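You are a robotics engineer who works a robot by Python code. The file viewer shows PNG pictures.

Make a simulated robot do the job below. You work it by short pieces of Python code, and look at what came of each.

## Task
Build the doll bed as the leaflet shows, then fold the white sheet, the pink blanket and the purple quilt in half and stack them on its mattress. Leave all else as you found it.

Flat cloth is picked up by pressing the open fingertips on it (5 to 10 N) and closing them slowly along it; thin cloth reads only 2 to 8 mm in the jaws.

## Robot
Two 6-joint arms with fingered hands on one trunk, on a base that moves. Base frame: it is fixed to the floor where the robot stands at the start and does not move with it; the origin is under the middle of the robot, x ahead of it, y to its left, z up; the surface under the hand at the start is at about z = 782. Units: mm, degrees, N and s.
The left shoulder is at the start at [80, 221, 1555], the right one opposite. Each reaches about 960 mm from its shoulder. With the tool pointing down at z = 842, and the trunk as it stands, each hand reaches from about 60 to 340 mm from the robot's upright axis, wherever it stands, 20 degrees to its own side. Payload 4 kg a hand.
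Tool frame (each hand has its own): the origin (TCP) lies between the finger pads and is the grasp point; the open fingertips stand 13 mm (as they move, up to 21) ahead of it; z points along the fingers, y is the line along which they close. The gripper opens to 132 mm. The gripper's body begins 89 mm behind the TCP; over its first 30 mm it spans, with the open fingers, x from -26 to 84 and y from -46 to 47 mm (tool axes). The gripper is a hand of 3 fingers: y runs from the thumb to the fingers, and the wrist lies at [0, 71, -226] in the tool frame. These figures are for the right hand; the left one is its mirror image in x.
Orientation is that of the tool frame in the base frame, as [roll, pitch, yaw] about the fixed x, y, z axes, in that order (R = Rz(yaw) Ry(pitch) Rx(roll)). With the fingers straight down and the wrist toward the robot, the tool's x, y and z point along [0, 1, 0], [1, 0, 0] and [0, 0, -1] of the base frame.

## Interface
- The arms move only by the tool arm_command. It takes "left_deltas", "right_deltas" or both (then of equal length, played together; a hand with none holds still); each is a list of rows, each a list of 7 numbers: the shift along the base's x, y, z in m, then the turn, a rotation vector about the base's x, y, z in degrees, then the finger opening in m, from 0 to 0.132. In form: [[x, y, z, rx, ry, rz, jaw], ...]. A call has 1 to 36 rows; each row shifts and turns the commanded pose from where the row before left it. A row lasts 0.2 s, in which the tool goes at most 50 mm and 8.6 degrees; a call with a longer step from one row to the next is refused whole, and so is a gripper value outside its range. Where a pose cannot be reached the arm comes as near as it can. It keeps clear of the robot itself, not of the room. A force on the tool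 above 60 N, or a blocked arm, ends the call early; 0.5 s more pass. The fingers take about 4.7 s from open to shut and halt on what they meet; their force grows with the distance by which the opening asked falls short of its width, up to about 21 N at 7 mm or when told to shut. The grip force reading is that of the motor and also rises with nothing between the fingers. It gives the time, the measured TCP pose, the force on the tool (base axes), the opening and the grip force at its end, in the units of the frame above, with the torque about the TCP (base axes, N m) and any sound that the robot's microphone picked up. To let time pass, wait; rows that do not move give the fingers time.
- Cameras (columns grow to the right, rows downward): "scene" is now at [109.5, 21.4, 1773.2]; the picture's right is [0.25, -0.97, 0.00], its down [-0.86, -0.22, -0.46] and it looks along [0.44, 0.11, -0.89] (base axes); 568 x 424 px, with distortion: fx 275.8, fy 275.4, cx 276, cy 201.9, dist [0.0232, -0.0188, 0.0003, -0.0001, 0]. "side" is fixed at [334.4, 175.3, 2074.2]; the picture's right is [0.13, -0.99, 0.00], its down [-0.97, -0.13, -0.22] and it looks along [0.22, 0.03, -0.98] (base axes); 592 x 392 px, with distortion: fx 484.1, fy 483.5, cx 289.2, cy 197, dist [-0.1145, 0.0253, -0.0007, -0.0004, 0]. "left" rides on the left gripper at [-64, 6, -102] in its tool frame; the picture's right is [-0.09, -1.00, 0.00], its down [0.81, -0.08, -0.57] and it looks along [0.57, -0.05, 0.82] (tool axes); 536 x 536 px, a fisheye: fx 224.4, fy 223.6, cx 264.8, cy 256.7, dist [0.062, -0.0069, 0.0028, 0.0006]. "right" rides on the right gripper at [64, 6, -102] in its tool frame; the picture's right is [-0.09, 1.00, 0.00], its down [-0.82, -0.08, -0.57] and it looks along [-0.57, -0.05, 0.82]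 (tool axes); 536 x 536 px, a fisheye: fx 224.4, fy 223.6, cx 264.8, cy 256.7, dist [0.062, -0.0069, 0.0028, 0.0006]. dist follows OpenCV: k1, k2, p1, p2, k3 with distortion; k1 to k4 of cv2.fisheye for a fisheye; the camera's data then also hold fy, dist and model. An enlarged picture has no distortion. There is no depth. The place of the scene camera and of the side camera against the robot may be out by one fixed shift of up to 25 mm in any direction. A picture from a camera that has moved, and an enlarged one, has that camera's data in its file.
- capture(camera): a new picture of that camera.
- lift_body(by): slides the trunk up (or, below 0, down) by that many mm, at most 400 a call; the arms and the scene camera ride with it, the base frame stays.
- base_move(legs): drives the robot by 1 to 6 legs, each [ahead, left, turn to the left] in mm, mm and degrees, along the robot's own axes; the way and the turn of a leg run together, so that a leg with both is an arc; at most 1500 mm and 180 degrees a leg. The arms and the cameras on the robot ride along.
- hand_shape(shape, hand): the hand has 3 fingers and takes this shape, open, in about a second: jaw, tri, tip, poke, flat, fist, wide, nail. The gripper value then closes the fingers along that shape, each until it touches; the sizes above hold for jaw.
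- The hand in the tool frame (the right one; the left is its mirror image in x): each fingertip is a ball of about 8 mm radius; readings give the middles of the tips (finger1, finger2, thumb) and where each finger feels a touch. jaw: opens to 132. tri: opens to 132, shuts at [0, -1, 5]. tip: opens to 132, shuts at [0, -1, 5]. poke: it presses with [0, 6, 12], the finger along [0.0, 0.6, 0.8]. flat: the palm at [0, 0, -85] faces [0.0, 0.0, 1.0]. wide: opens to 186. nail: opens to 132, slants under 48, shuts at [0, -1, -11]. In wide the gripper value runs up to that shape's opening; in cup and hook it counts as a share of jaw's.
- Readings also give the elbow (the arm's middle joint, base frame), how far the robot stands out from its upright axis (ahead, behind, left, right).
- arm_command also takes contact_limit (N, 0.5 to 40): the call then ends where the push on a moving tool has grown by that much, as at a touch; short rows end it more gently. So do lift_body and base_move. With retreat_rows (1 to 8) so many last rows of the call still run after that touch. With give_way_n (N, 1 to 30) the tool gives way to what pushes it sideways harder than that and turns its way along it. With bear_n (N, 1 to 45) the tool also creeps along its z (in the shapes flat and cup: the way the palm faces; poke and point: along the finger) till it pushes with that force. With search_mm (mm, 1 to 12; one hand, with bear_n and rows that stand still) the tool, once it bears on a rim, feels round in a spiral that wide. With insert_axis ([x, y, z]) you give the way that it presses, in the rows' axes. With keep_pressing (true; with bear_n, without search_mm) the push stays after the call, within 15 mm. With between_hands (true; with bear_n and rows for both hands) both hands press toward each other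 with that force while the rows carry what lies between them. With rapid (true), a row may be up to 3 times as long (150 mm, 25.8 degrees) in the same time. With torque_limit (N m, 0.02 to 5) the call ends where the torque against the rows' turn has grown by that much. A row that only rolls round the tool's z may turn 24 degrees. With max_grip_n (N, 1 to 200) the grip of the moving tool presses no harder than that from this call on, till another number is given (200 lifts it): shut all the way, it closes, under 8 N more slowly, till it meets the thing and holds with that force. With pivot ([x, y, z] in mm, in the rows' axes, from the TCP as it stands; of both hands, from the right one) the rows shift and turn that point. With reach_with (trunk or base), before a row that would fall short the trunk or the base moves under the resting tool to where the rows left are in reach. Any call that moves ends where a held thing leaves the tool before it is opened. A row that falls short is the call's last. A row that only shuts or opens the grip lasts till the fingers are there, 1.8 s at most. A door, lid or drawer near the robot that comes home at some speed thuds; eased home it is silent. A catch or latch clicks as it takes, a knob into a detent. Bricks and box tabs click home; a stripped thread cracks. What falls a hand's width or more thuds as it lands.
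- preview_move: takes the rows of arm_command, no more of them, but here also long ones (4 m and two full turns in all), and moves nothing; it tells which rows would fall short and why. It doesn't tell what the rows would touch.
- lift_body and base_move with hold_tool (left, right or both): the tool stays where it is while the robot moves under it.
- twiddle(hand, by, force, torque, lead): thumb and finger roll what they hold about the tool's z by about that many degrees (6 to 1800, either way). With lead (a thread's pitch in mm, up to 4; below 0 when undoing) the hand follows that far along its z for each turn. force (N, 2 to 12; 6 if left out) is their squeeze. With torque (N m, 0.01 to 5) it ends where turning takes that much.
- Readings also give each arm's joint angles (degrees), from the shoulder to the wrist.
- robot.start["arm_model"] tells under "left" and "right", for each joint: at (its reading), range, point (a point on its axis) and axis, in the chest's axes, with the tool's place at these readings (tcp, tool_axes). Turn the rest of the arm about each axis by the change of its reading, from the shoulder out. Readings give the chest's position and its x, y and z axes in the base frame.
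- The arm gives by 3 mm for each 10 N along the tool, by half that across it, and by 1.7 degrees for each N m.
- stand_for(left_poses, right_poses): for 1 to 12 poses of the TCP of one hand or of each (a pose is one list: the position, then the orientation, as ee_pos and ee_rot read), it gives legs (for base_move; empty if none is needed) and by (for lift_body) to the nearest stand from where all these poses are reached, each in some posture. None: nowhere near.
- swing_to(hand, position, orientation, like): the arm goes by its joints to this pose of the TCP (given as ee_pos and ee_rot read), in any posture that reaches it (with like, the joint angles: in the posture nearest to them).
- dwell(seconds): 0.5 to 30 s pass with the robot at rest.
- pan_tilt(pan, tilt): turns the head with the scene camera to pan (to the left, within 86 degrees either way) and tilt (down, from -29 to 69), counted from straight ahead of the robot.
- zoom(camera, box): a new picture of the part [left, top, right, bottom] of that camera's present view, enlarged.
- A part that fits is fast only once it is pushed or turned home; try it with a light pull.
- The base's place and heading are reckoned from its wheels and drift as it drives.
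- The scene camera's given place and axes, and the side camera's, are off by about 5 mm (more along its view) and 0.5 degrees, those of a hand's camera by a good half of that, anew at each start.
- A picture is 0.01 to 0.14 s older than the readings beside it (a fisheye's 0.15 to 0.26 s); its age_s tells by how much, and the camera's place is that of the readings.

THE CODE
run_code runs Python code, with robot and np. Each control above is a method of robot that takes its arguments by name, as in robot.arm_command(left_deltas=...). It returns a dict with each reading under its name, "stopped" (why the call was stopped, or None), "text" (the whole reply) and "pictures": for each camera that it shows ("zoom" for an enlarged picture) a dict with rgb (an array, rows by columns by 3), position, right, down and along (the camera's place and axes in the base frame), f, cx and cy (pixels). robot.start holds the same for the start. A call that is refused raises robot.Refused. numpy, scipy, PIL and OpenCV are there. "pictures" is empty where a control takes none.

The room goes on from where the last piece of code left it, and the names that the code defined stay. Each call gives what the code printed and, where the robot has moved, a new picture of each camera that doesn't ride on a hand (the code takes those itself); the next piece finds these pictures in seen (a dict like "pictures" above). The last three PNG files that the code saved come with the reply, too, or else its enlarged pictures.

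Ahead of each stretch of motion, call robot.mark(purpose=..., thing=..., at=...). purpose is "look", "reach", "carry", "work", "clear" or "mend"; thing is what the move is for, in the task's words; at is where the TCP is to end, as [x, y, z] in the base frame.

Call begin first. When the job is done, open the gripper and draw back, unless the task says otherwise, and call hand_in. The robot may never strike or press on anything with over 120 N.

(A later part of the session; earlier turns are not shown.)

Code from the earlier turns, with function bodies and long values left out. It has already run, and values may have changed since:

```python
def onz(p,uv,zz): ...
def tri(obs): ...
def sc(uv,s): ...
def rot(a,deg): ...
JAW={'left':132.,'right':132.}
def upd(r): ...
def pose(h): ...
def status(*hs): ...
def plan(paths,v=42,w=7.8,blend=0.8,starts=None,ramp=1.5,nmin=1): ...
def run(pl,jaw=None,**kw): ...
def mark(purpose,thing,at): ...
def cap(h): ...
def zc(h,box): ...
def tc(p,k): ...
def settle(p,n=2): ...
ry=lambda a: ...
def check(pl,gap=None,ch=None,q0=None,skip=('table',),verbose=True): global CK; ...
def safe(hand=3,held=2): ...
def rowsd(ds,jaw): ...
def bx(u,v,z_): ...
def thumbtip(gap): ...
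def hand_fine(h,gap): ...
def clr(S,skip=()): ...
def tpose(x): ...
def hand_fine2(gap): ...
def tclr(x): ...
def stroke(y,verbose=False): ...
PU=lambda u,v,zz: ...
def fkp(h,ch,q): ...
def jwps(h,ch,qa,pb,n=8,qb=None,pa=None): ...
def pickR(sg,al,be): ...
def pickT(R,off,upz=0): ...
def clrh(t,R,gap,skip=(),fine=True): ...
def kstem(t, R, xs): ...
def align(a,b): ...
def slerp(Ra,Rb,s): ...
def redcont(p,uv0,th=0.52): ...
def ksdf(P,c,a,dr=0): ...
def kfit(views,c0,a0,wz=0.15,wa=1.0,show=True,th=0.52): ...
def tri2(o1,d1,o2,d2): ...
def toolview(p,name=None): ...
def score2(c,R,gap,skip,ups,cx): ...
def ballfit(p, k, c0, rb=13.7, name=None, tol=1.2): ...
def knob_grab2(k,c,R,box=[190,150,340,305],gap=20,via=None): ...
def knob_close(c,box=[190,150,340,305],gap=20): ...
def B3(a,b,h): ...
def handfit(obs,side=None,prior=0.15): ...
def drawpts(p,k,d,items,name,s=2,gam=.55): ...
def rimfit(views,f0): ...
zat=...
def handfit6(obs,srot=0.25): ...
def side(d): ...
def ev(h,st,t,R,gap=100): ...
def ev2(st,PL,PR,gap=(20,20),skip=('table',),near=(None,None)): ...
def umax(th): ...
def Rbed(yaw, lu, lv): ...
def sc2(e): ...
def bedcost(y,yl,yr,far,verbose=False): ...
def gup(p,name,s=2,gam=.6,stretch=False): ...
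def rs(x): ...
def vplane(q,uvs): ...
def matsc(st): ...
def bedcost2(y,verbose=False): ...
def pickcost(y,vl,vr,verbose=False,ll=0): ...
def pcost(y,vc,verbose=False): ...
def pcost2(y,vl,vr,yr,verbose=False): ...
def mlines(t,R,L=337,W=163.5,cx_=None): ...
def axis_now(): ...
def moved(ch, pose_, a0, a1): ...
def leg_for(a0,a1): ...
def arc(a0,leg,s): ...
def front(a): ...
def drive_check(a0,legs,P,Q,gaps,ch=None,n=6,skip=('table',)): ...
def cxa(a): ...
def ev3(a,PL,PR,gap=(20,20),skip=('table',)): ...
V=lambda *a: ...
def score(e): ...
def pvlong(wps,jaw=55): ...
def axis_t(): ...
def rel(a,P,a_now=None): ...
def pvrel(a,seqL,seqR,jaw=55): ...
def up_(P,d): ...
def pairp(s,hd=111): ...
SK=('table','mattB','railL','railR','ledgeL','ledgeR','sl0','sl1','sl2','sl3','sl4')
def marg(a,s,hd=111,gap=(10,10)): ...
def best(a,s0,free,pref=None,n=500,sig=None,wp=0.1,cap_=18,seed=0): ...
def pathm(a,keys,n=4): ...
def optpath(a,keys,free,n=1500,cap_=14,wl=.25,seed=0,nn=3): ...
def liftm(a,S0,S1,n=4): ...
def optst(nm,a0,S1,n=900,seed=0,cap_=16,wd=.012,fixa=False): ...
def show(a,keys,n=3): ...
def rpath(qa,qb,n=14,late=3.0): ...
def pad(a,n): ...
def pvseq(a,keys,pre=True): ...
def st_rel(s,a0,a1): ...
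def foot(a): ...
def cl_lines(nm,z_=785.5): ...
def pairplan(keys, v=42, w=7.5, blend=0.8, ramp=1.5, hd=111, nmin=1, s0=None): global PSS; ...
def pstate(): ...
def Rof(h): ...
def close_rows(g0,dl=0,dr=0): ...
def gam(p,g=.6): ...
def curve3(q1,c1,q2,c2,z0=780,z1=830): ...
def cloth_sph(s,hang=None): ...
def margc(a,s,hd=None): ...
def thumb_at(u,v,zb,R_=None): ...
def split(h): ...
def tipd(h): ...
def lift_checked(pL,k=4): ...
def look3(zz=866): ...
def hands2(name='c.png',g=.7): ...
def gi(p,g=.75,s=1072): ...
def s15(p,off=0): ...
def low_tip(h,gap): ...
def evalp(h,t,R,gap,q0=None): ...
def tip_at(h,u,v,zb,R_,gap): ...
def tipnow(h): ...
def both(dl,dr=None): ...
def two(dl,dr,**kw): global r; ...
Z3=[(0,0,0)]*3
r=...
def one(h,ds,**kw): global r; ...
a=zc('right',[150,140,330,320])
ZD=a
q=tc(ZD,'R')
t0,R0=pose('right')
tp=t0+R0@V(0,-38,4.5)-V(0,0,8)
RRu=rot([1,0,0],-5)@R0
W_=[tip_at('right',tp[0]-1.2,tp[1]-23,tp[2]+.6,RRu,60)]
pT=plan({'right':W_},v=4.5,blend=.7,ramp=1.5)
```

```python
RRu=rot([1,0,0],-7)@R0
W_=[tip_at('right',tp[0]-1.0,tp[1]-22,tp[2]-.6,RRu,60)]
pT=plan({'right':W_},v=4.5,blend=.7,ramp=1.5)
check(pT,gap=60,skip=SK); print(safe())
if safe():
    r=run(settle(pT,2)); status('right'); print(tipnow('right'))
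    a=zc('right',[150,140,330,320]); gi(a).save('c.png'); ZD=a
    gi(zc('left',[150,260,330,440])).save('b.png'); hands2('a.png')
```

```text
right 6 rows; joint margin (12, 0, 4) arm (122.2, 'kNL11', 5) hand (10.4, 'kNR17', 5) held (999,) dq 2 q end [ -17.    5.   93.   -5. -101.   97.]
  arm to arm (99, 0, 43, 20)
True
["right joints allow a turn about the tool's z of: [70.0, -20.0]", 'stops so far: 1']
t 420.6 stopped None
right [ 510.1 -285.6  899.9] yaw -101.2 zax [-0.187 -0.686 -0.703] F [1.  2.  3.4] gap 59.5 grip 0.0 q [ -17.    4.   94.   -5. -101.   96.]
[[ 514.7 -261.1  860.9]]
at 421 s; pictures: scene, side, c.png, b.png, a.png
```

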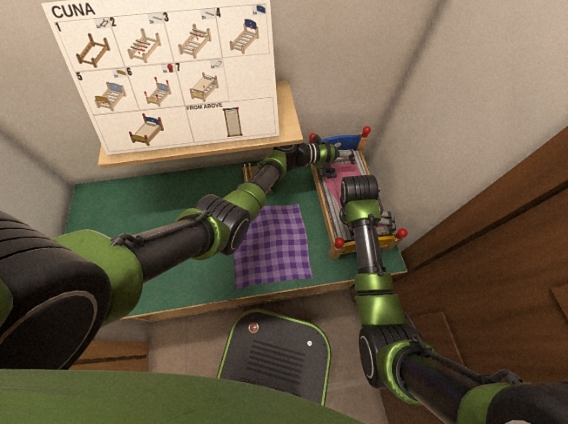

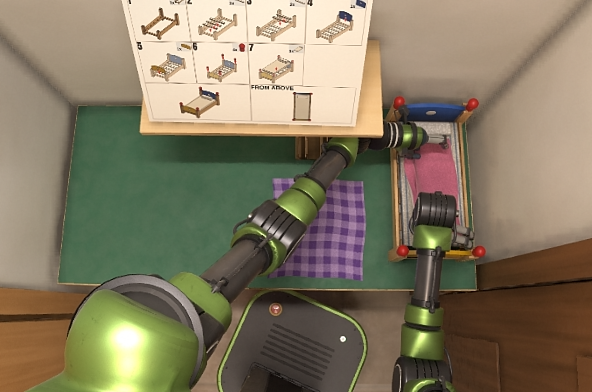

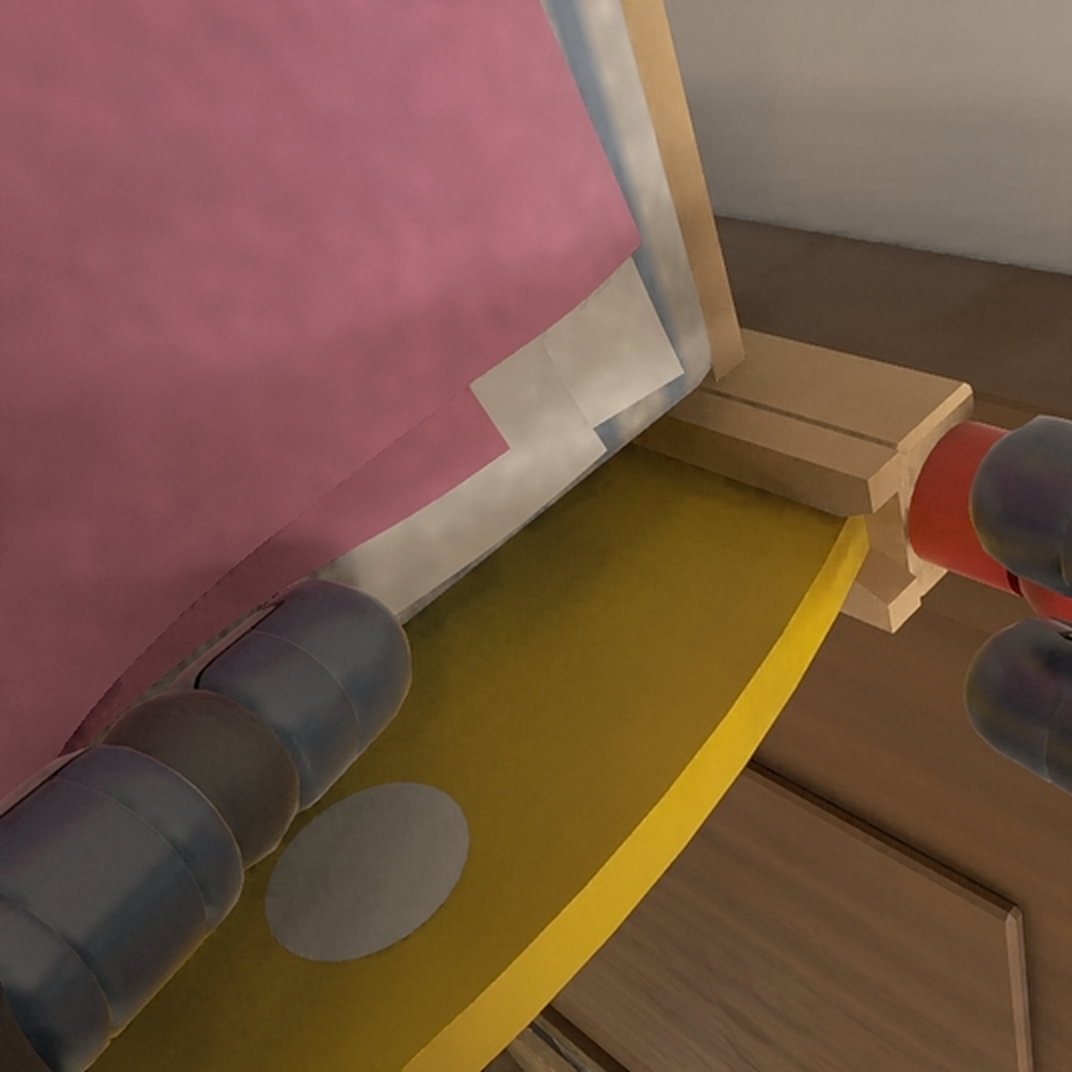

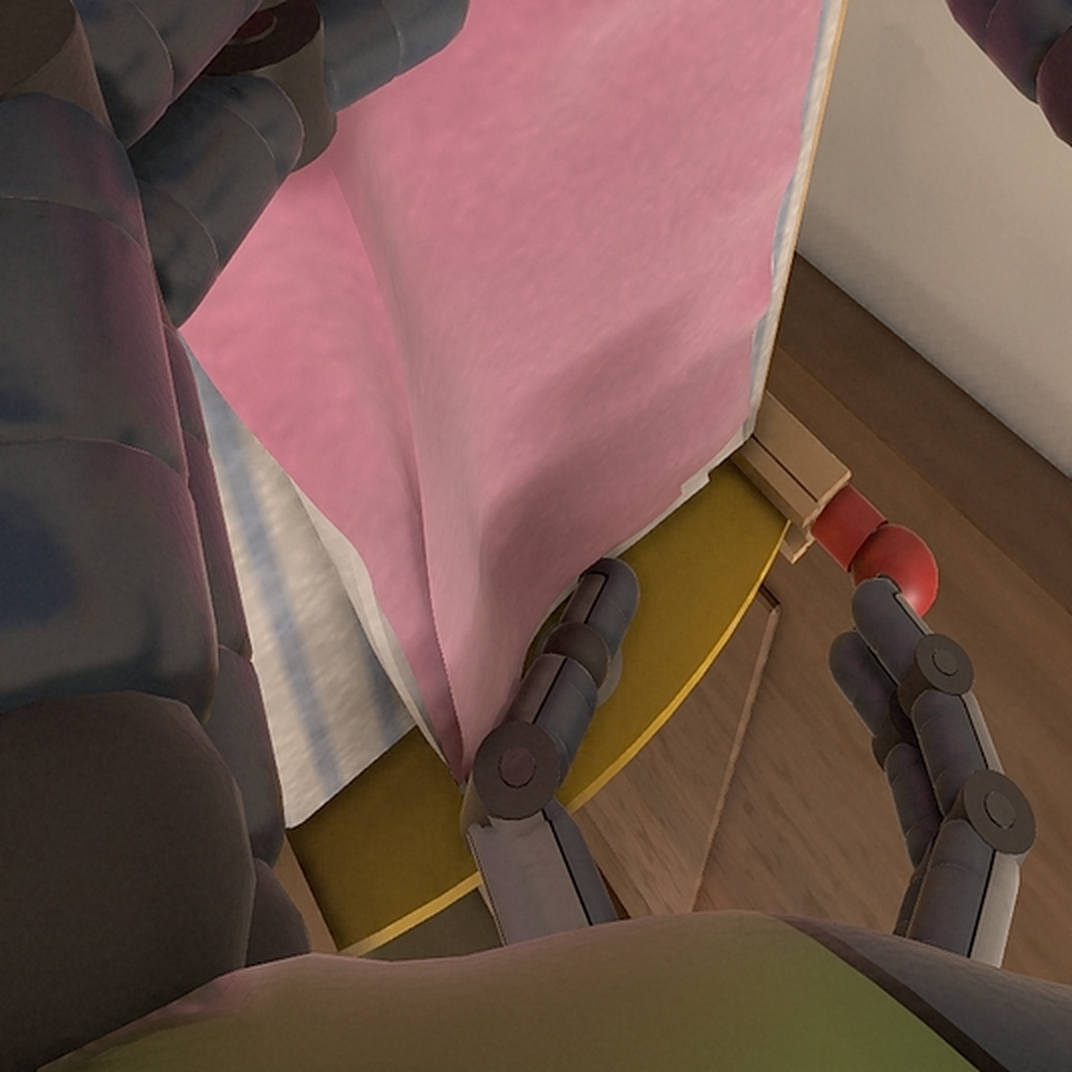

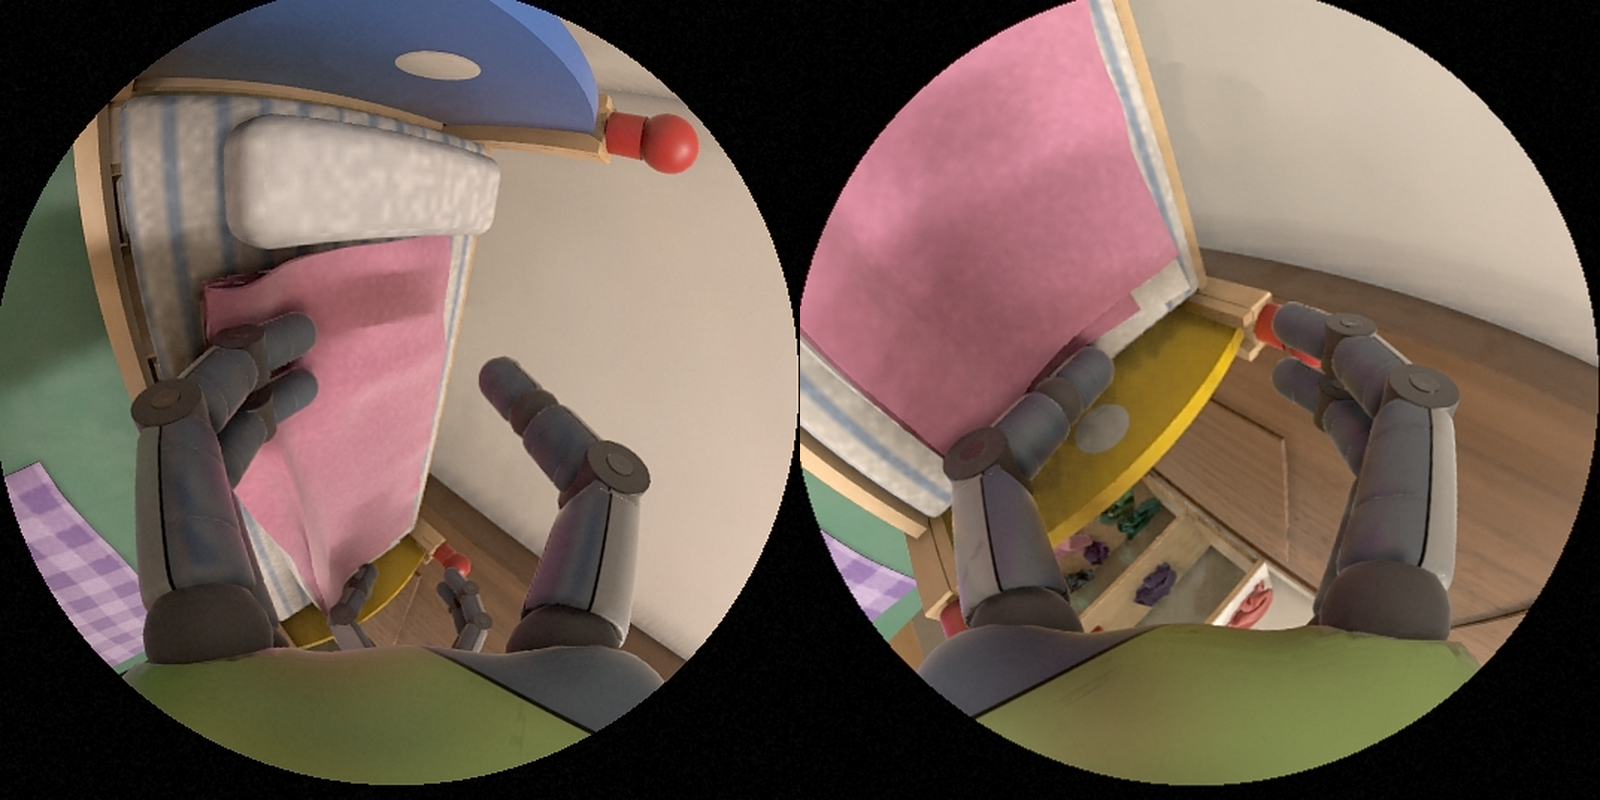

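```python
q=tc(ZD,'R')
print([onz(q,sc(p,2),zz)[:2].round(1).tolist() for p,zz in [((606,450),860),((683,374),859),((510,448),862),((641,243),861)]])
tl,Rl=pose('left'); tr,Rr=pose('right')
pT=plan({'right':[(tr+V(2,3,14),Rr),(tr+V(14,40,42),rot([0,0,1],-4)@Rbed(-90,0,42)),(V(535,-190,955),Rbed(-90,3,40))],
         'left':[(tl+V(0,0,0.1),Rl),(tl+V(-2,-21,0),Rl)]},v=12,blend=.7,ramp=2)
check(pT,gap=60,skip=SK); print(safe(), len(pT['left']))
if safe():
    mark('work','pink blanket: square it on the sheet',tl+V(-2,-21,0))
    r=run(settle(pT,2)); status('left','right'); print(tipnow('left'))
    LK8=look3(); HK8=hands2()
```

```text
[[507.3, -310.3], [508.6, -327.3], [517.7, -295.8], [529.4, -324.8]]
right 13 rows; joint margin (8, 6, 4) arm (124.6, 'kNL11', 0) hand (10.8, 'kNR17', 0) held (999,) dq 2 q end [ -28.    3.  106.   -0. -107.   94.]
left 13 rows; joint margin (33, 10, 2) arm (33.8, 'shelf10', 12) hand (13.9, 'kFL6', 0) held (999,) dq 2 q end [-14.  34.  35.  98. -52.  67.]
  arm to arm (76, 12, 11, 20)
True 13
["left joints allow a turn about the tool's z of: [20.0, -40.0]", "right joints allow a turn about the tool's z of: [80.0, -10.0]", 'stops so far: 1']
t 423.8 stopped None
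left [ 745.4 -260.6  899.3] yaw 90.0 zax [ 0.033 -0.678 -0.735] F [-0.2  1.1 -0.5] gap 60.5 grip 0.0 q [-14.  32.  38.  97. -52.  69.]
right [ 534.1 -191.5  954.1] yaw -90.5 zax [ 0.047 -0.646 -0.762] F [ 1.  -0.3  0.2] gap 60.1 grip 0.1 q [ -28.    2.  107.   -1. -107.   94.]
[[ 758.2 -235.7  862.1]
 [ 733.9 -235.5  861. ]]
at 424 s; pictures: scene, side, a.png, b.png, c.png
```

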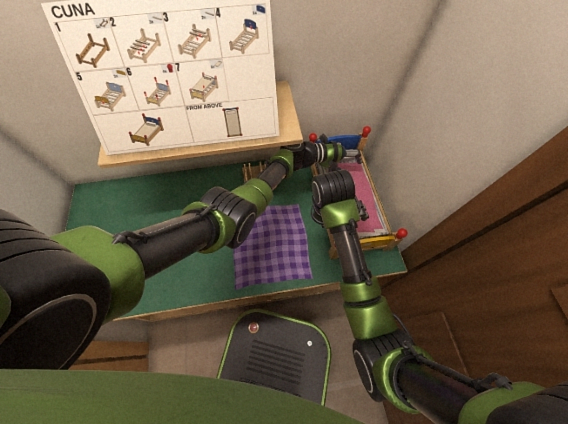

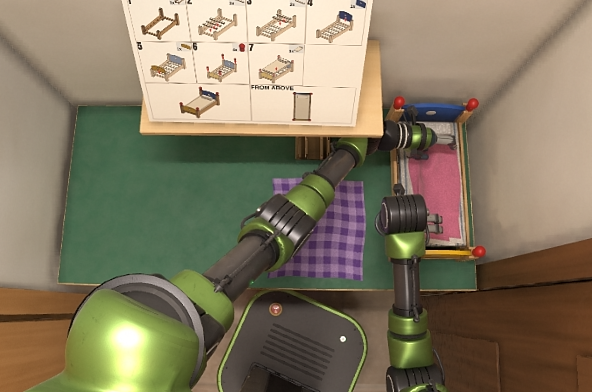

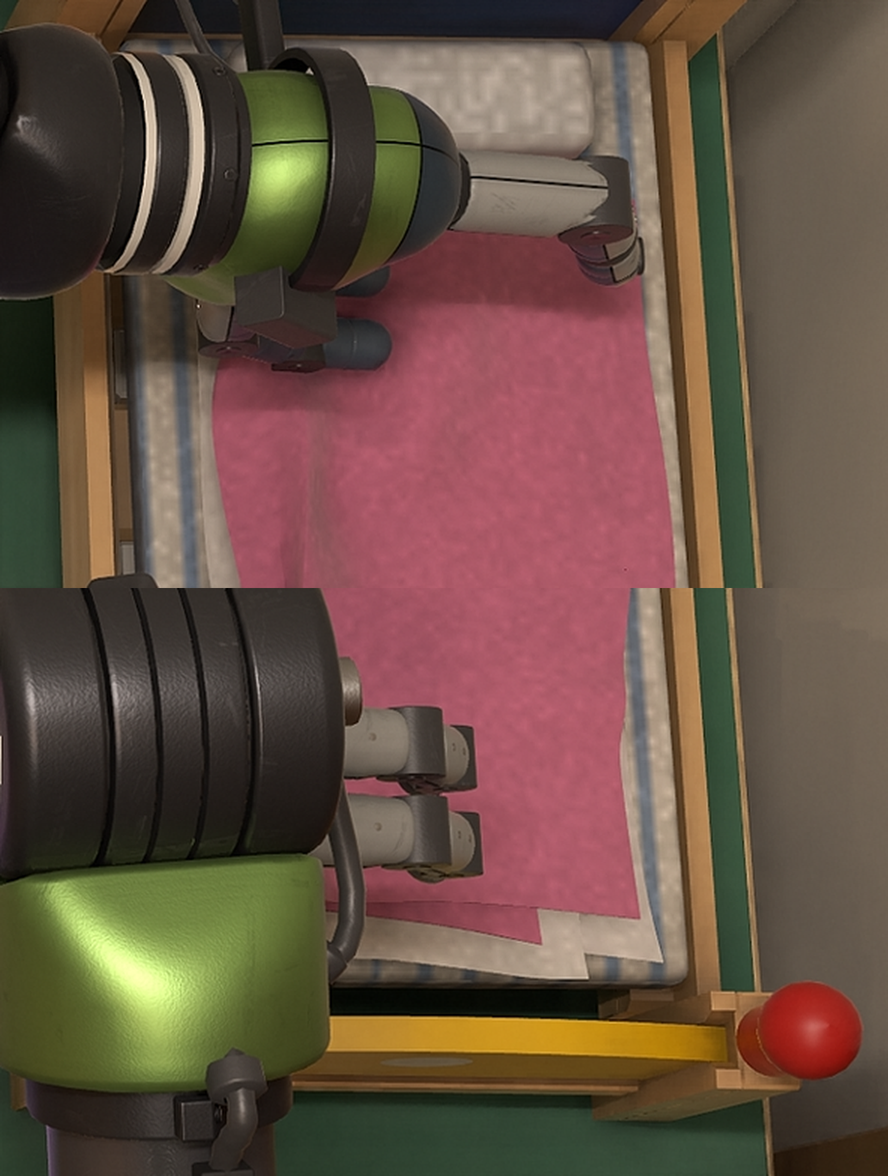

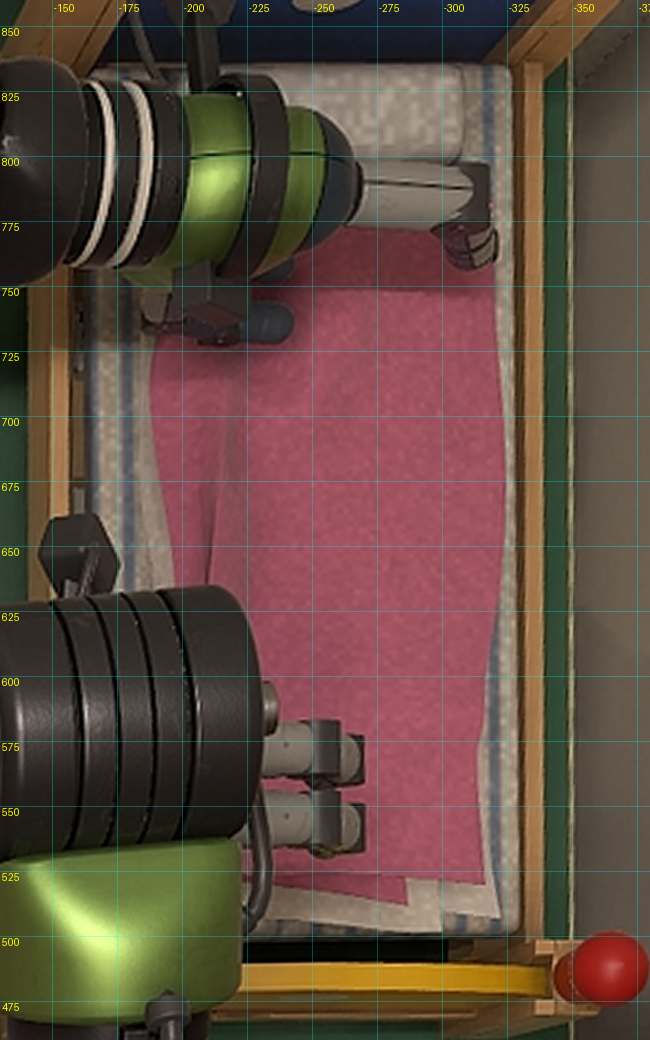

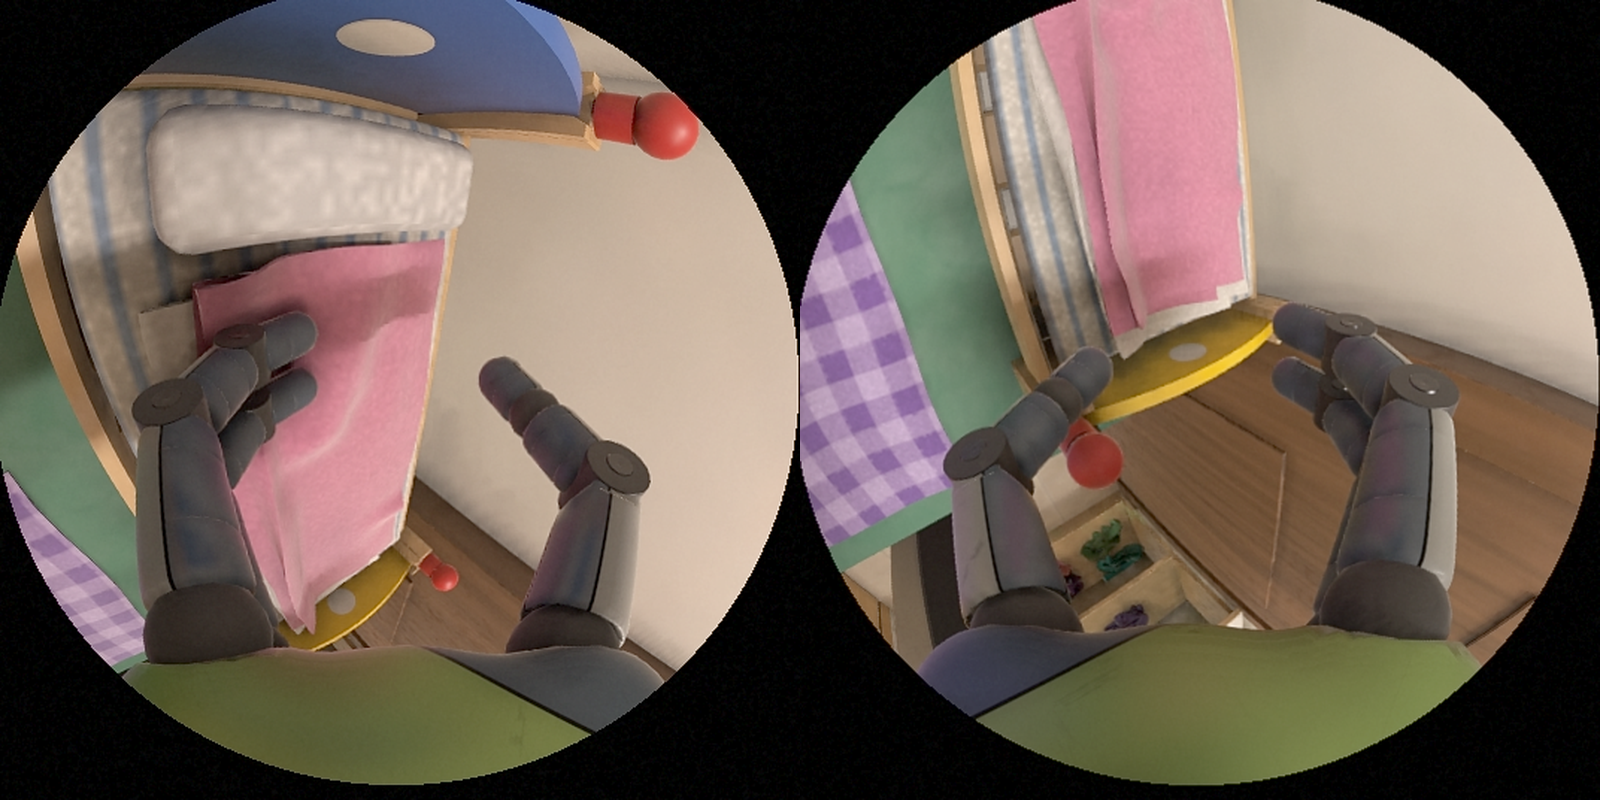

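```python
tl,Rl=pose('left')
pT=plan({'left':[(tl+V(-1,2,12),Rl),(V(722,-205,935),Rbed(90,6,44))]},v=16,blend=.7,ramp=2)
check(pT,gap=60,skip=SK); print(safe(), len(pT['left']))
if safe():
    mark('clear','pink blanket',V(722,-205,935))
    r=run(settle(pT,2)); status('left','right')
    LK9=look3(); HK9=hands2()
```

```text
left 7 rows; joint margin (35, 0, 2) arm (16.8, 'shelf13', 6) hand (20.9, 'kFL6', 0) held (999,) dq 7 q end [-11.  16.  68.  87. -51.  83.]
  arm to arm (44, 6, 43, 20)
True 7
["left joints allow a turn about the tool's z of: [290.0, -40.0]", 'stops so far: 1']
t 425.7 stopped None
left [ 721.9 -204.7  934.2] yaw 90.1 zax [ 0.105 -0.693 -0.714] F [-0.5  0.2 -1.3] gap 59.8 grip 0.0 q [-12.  16.  69.  87. -51.  84.]
right [ 534.1 -191.6  953.9] yaw -90.5 zax [ 0.047 -0.646 -0.762] F [ 0.9 -0.3  0.1] gap 60.1 grip 0.0 q [ -28.    2.  107.   -1. -107.   94.]
at 426 s; pictures: scene, side, a.png, b.png, c.png
```

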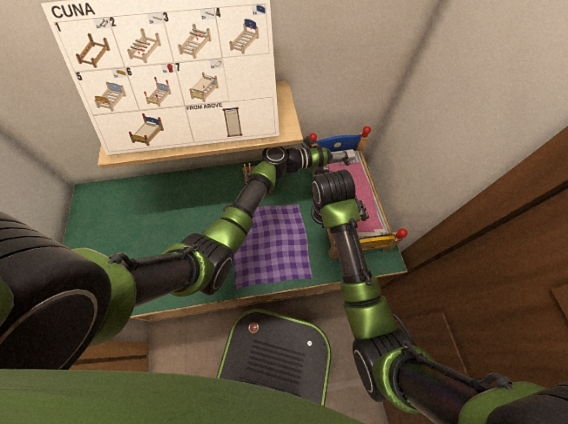

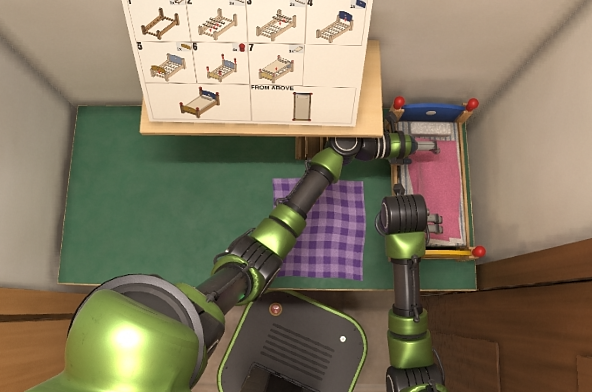

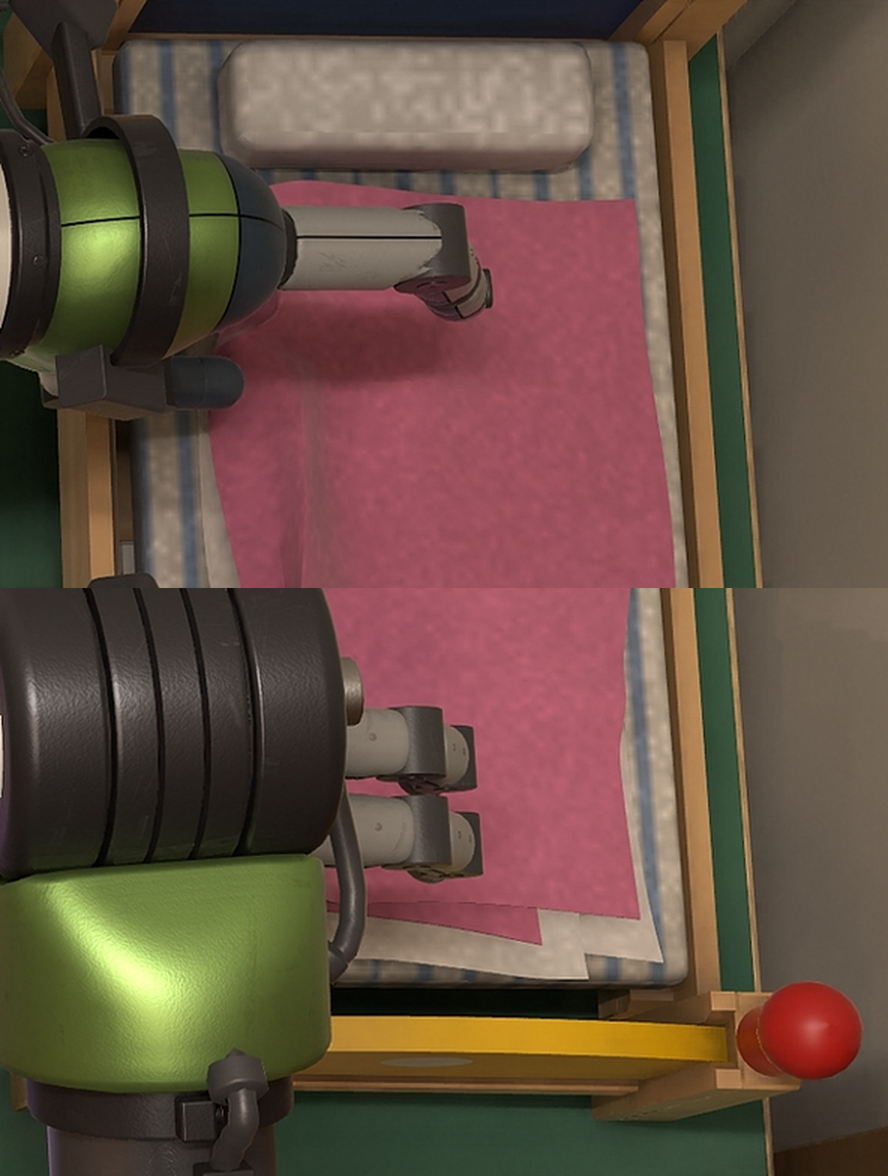

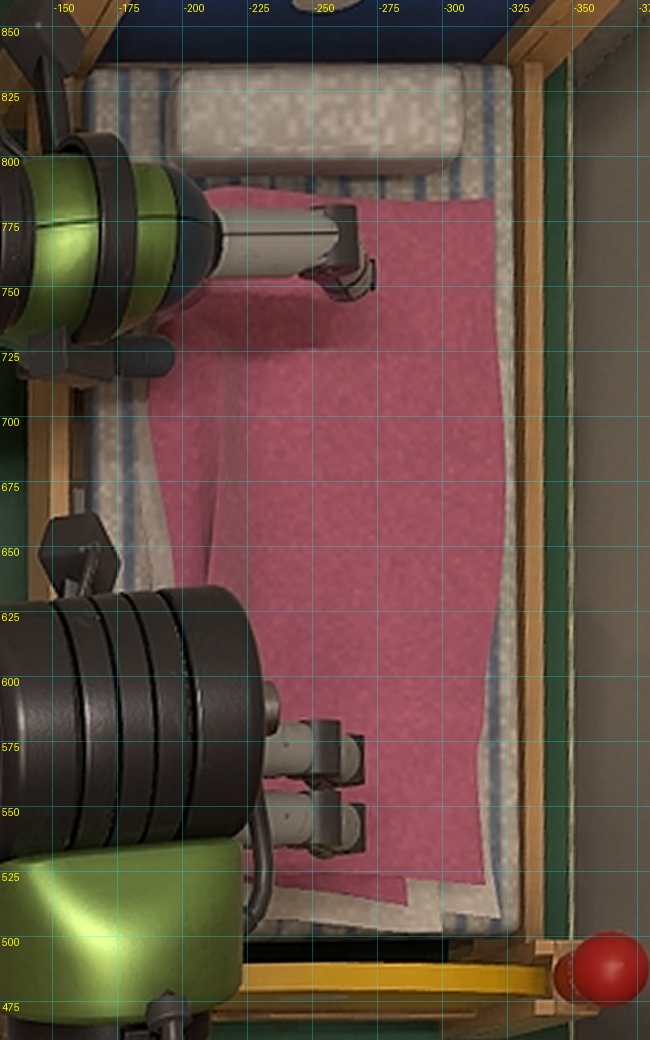

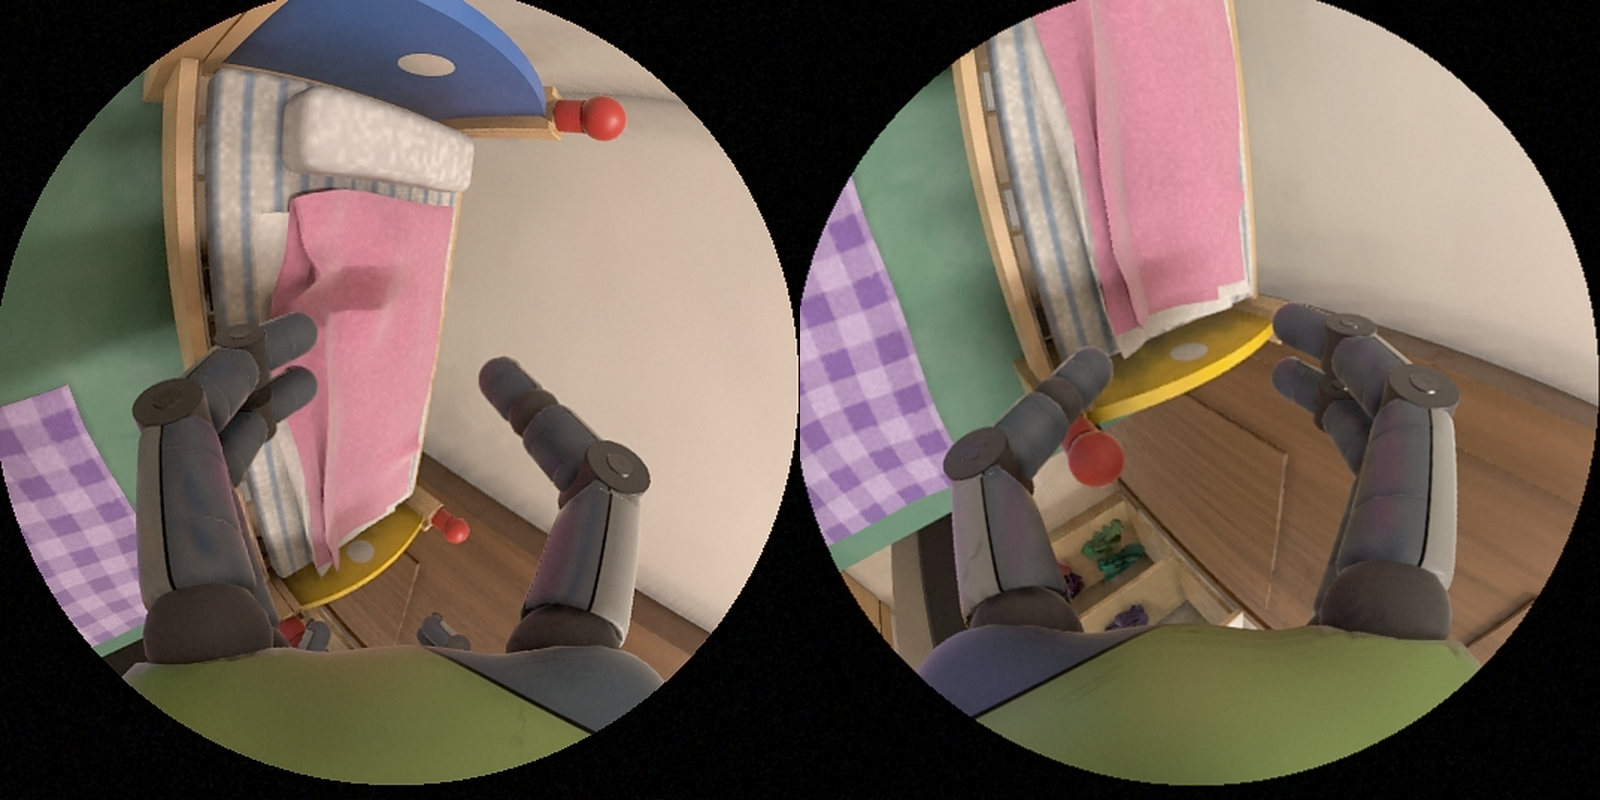

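```python
a=zc('right',[140,20,340,250]); b=zc('left',[160,110,320,270]); c=zc('left',[170,250,310,390])
gi(a).save('a.png'); gi(b).save('b.png'); gi(c).save('c.png'); ZA,ZB,ZC=a,b,c
print(a['rgb'].shape)
```

```text
(536, 536, 3)
at 426 s; pictures: a.png, b.png, c.png
```

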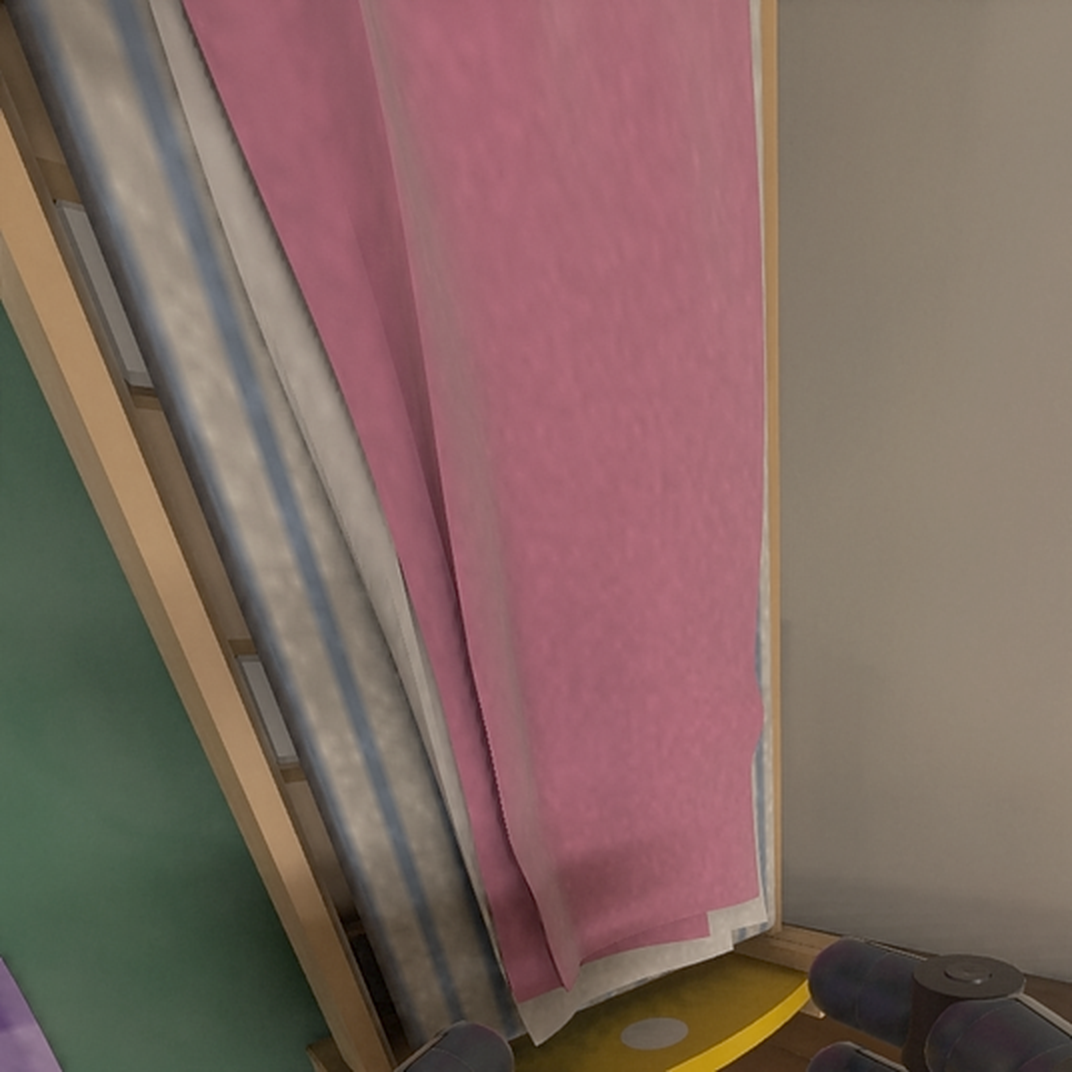

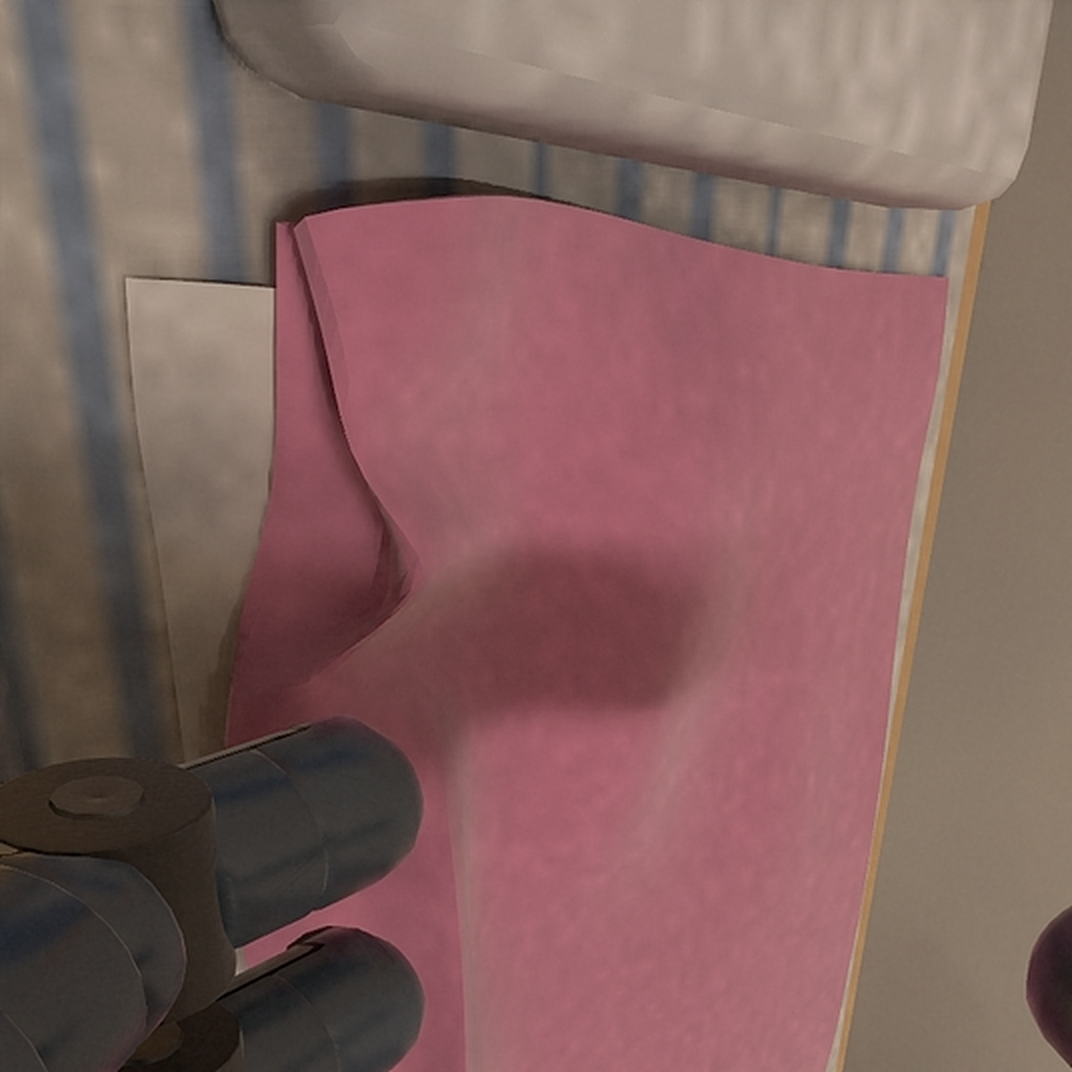

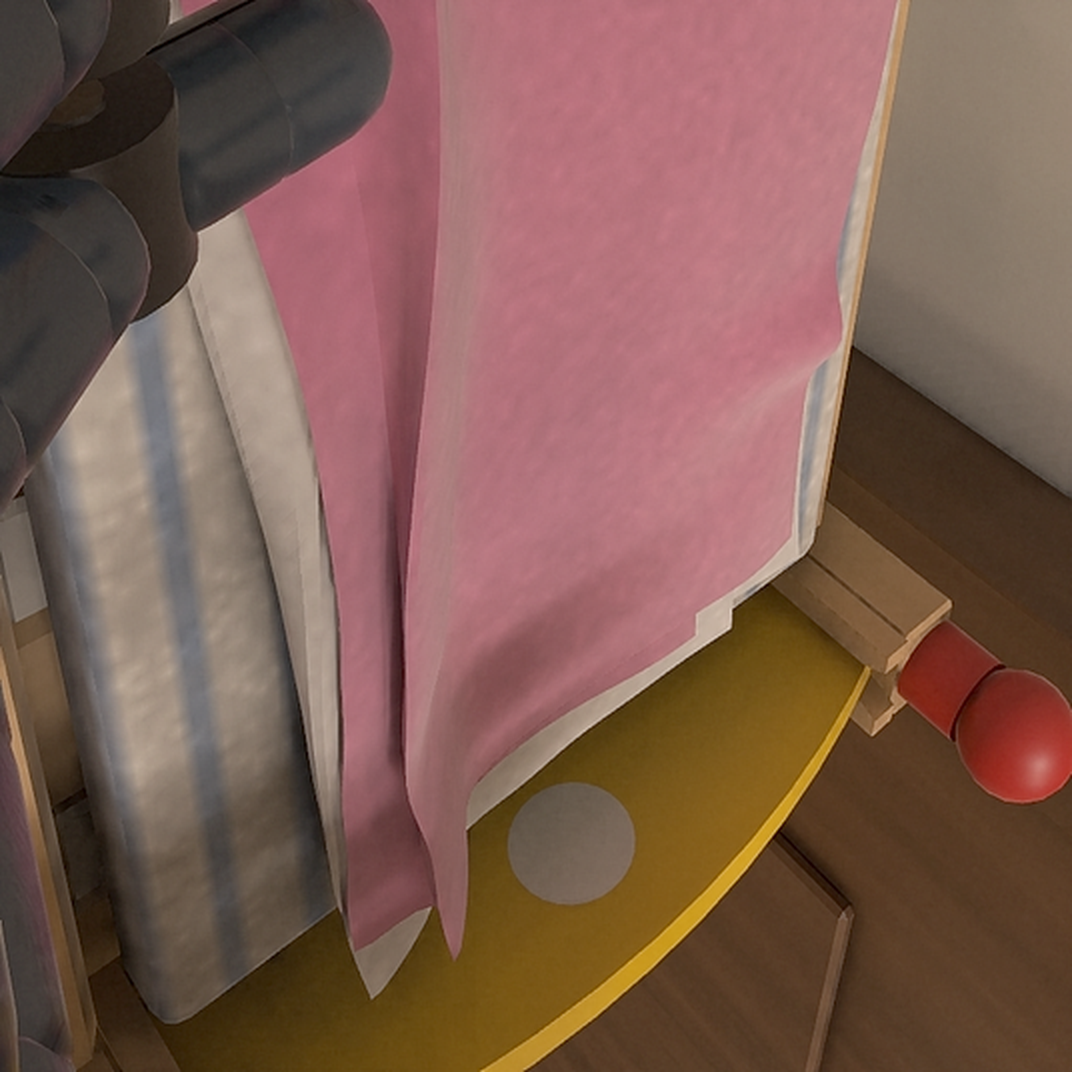

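```python
qA,qB,qC=tc(ZA,'R'),tc(ZB,'L'),tc(ZC,'L'); qn,qf,qw=tc(LK9[0],'S'),tc(LK9[1],'S'),tc(LK9[2],'S')
for nm,pa_,pc_ in [('sheet fold end',(537,1045),(373,999)),('pink fold end',(518,1003),(356,951)),('crest end',(570,990),(456,961)),('kink',(519,862),(410,800)),('pink bot corner',(709,935),(696,635)),('sheet top corner',(734,949),(732,630)),('pink top corner',(758,898),(793,540)),('sheet bot',(767,921),(800,555))]:
    print(nm,*tri([(qA,sc(pa_,2)),(qC,sc(pc_,2))]))
zz=zat('side',V(670,-215,872),26); gi(zz,.9,1184).save('a.png'); qz=tc(zz,'S'); ZS=zz
zs=zat('scene',V(620,-230,872),45); gi(zs,.9,1136).save('b.png')
print('far sheet fold',onz(qB,sc((126,277),2),860).round(1),'pink fold',onz(qB,sc((277,223),2),861).round(1),'crest',onz(qB,sc((297,222),2),865).round(1),'top corner',onz(qB,sc((948,278),2),859).round(1))
```

```text
sheet fold end [ 509.1421086  -196.58392919  880.8640361 ] [1.6, 1.6]
pink fold end [ 523.61049748 -194.6049725   879.24450824] [1.5, 1.5]
crest end [ 527.97965558 -204.72049424  893.54952498] [1.7, 1.7]
kink [ 562.78358962 -202.02442589  884.65584446] [1.7, 1.7]
pink bot corner [ 516.02143617 -285.37077451  865.69432245] [0.9, 0.9]
sheet top corner [ 505.8815533  -299.14350363  864.73559948] [1.3, 1.3]
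pink top corner [ 523.01996116 -315.24088318  864.62711467] [0.6, 0.6]
sheet bot [ 510.96174301 -322.61751718  862.32509919] [0.9, 0.9]
far sheet fold [ 775.2 -180.6  860. ] pink fold [ 781.7 -196.9  861. ] crest [ 781.9 -197.1  865. ] top corner [ 787. -320.  859.]
at 426 s; pictures: a.png, b.png
```

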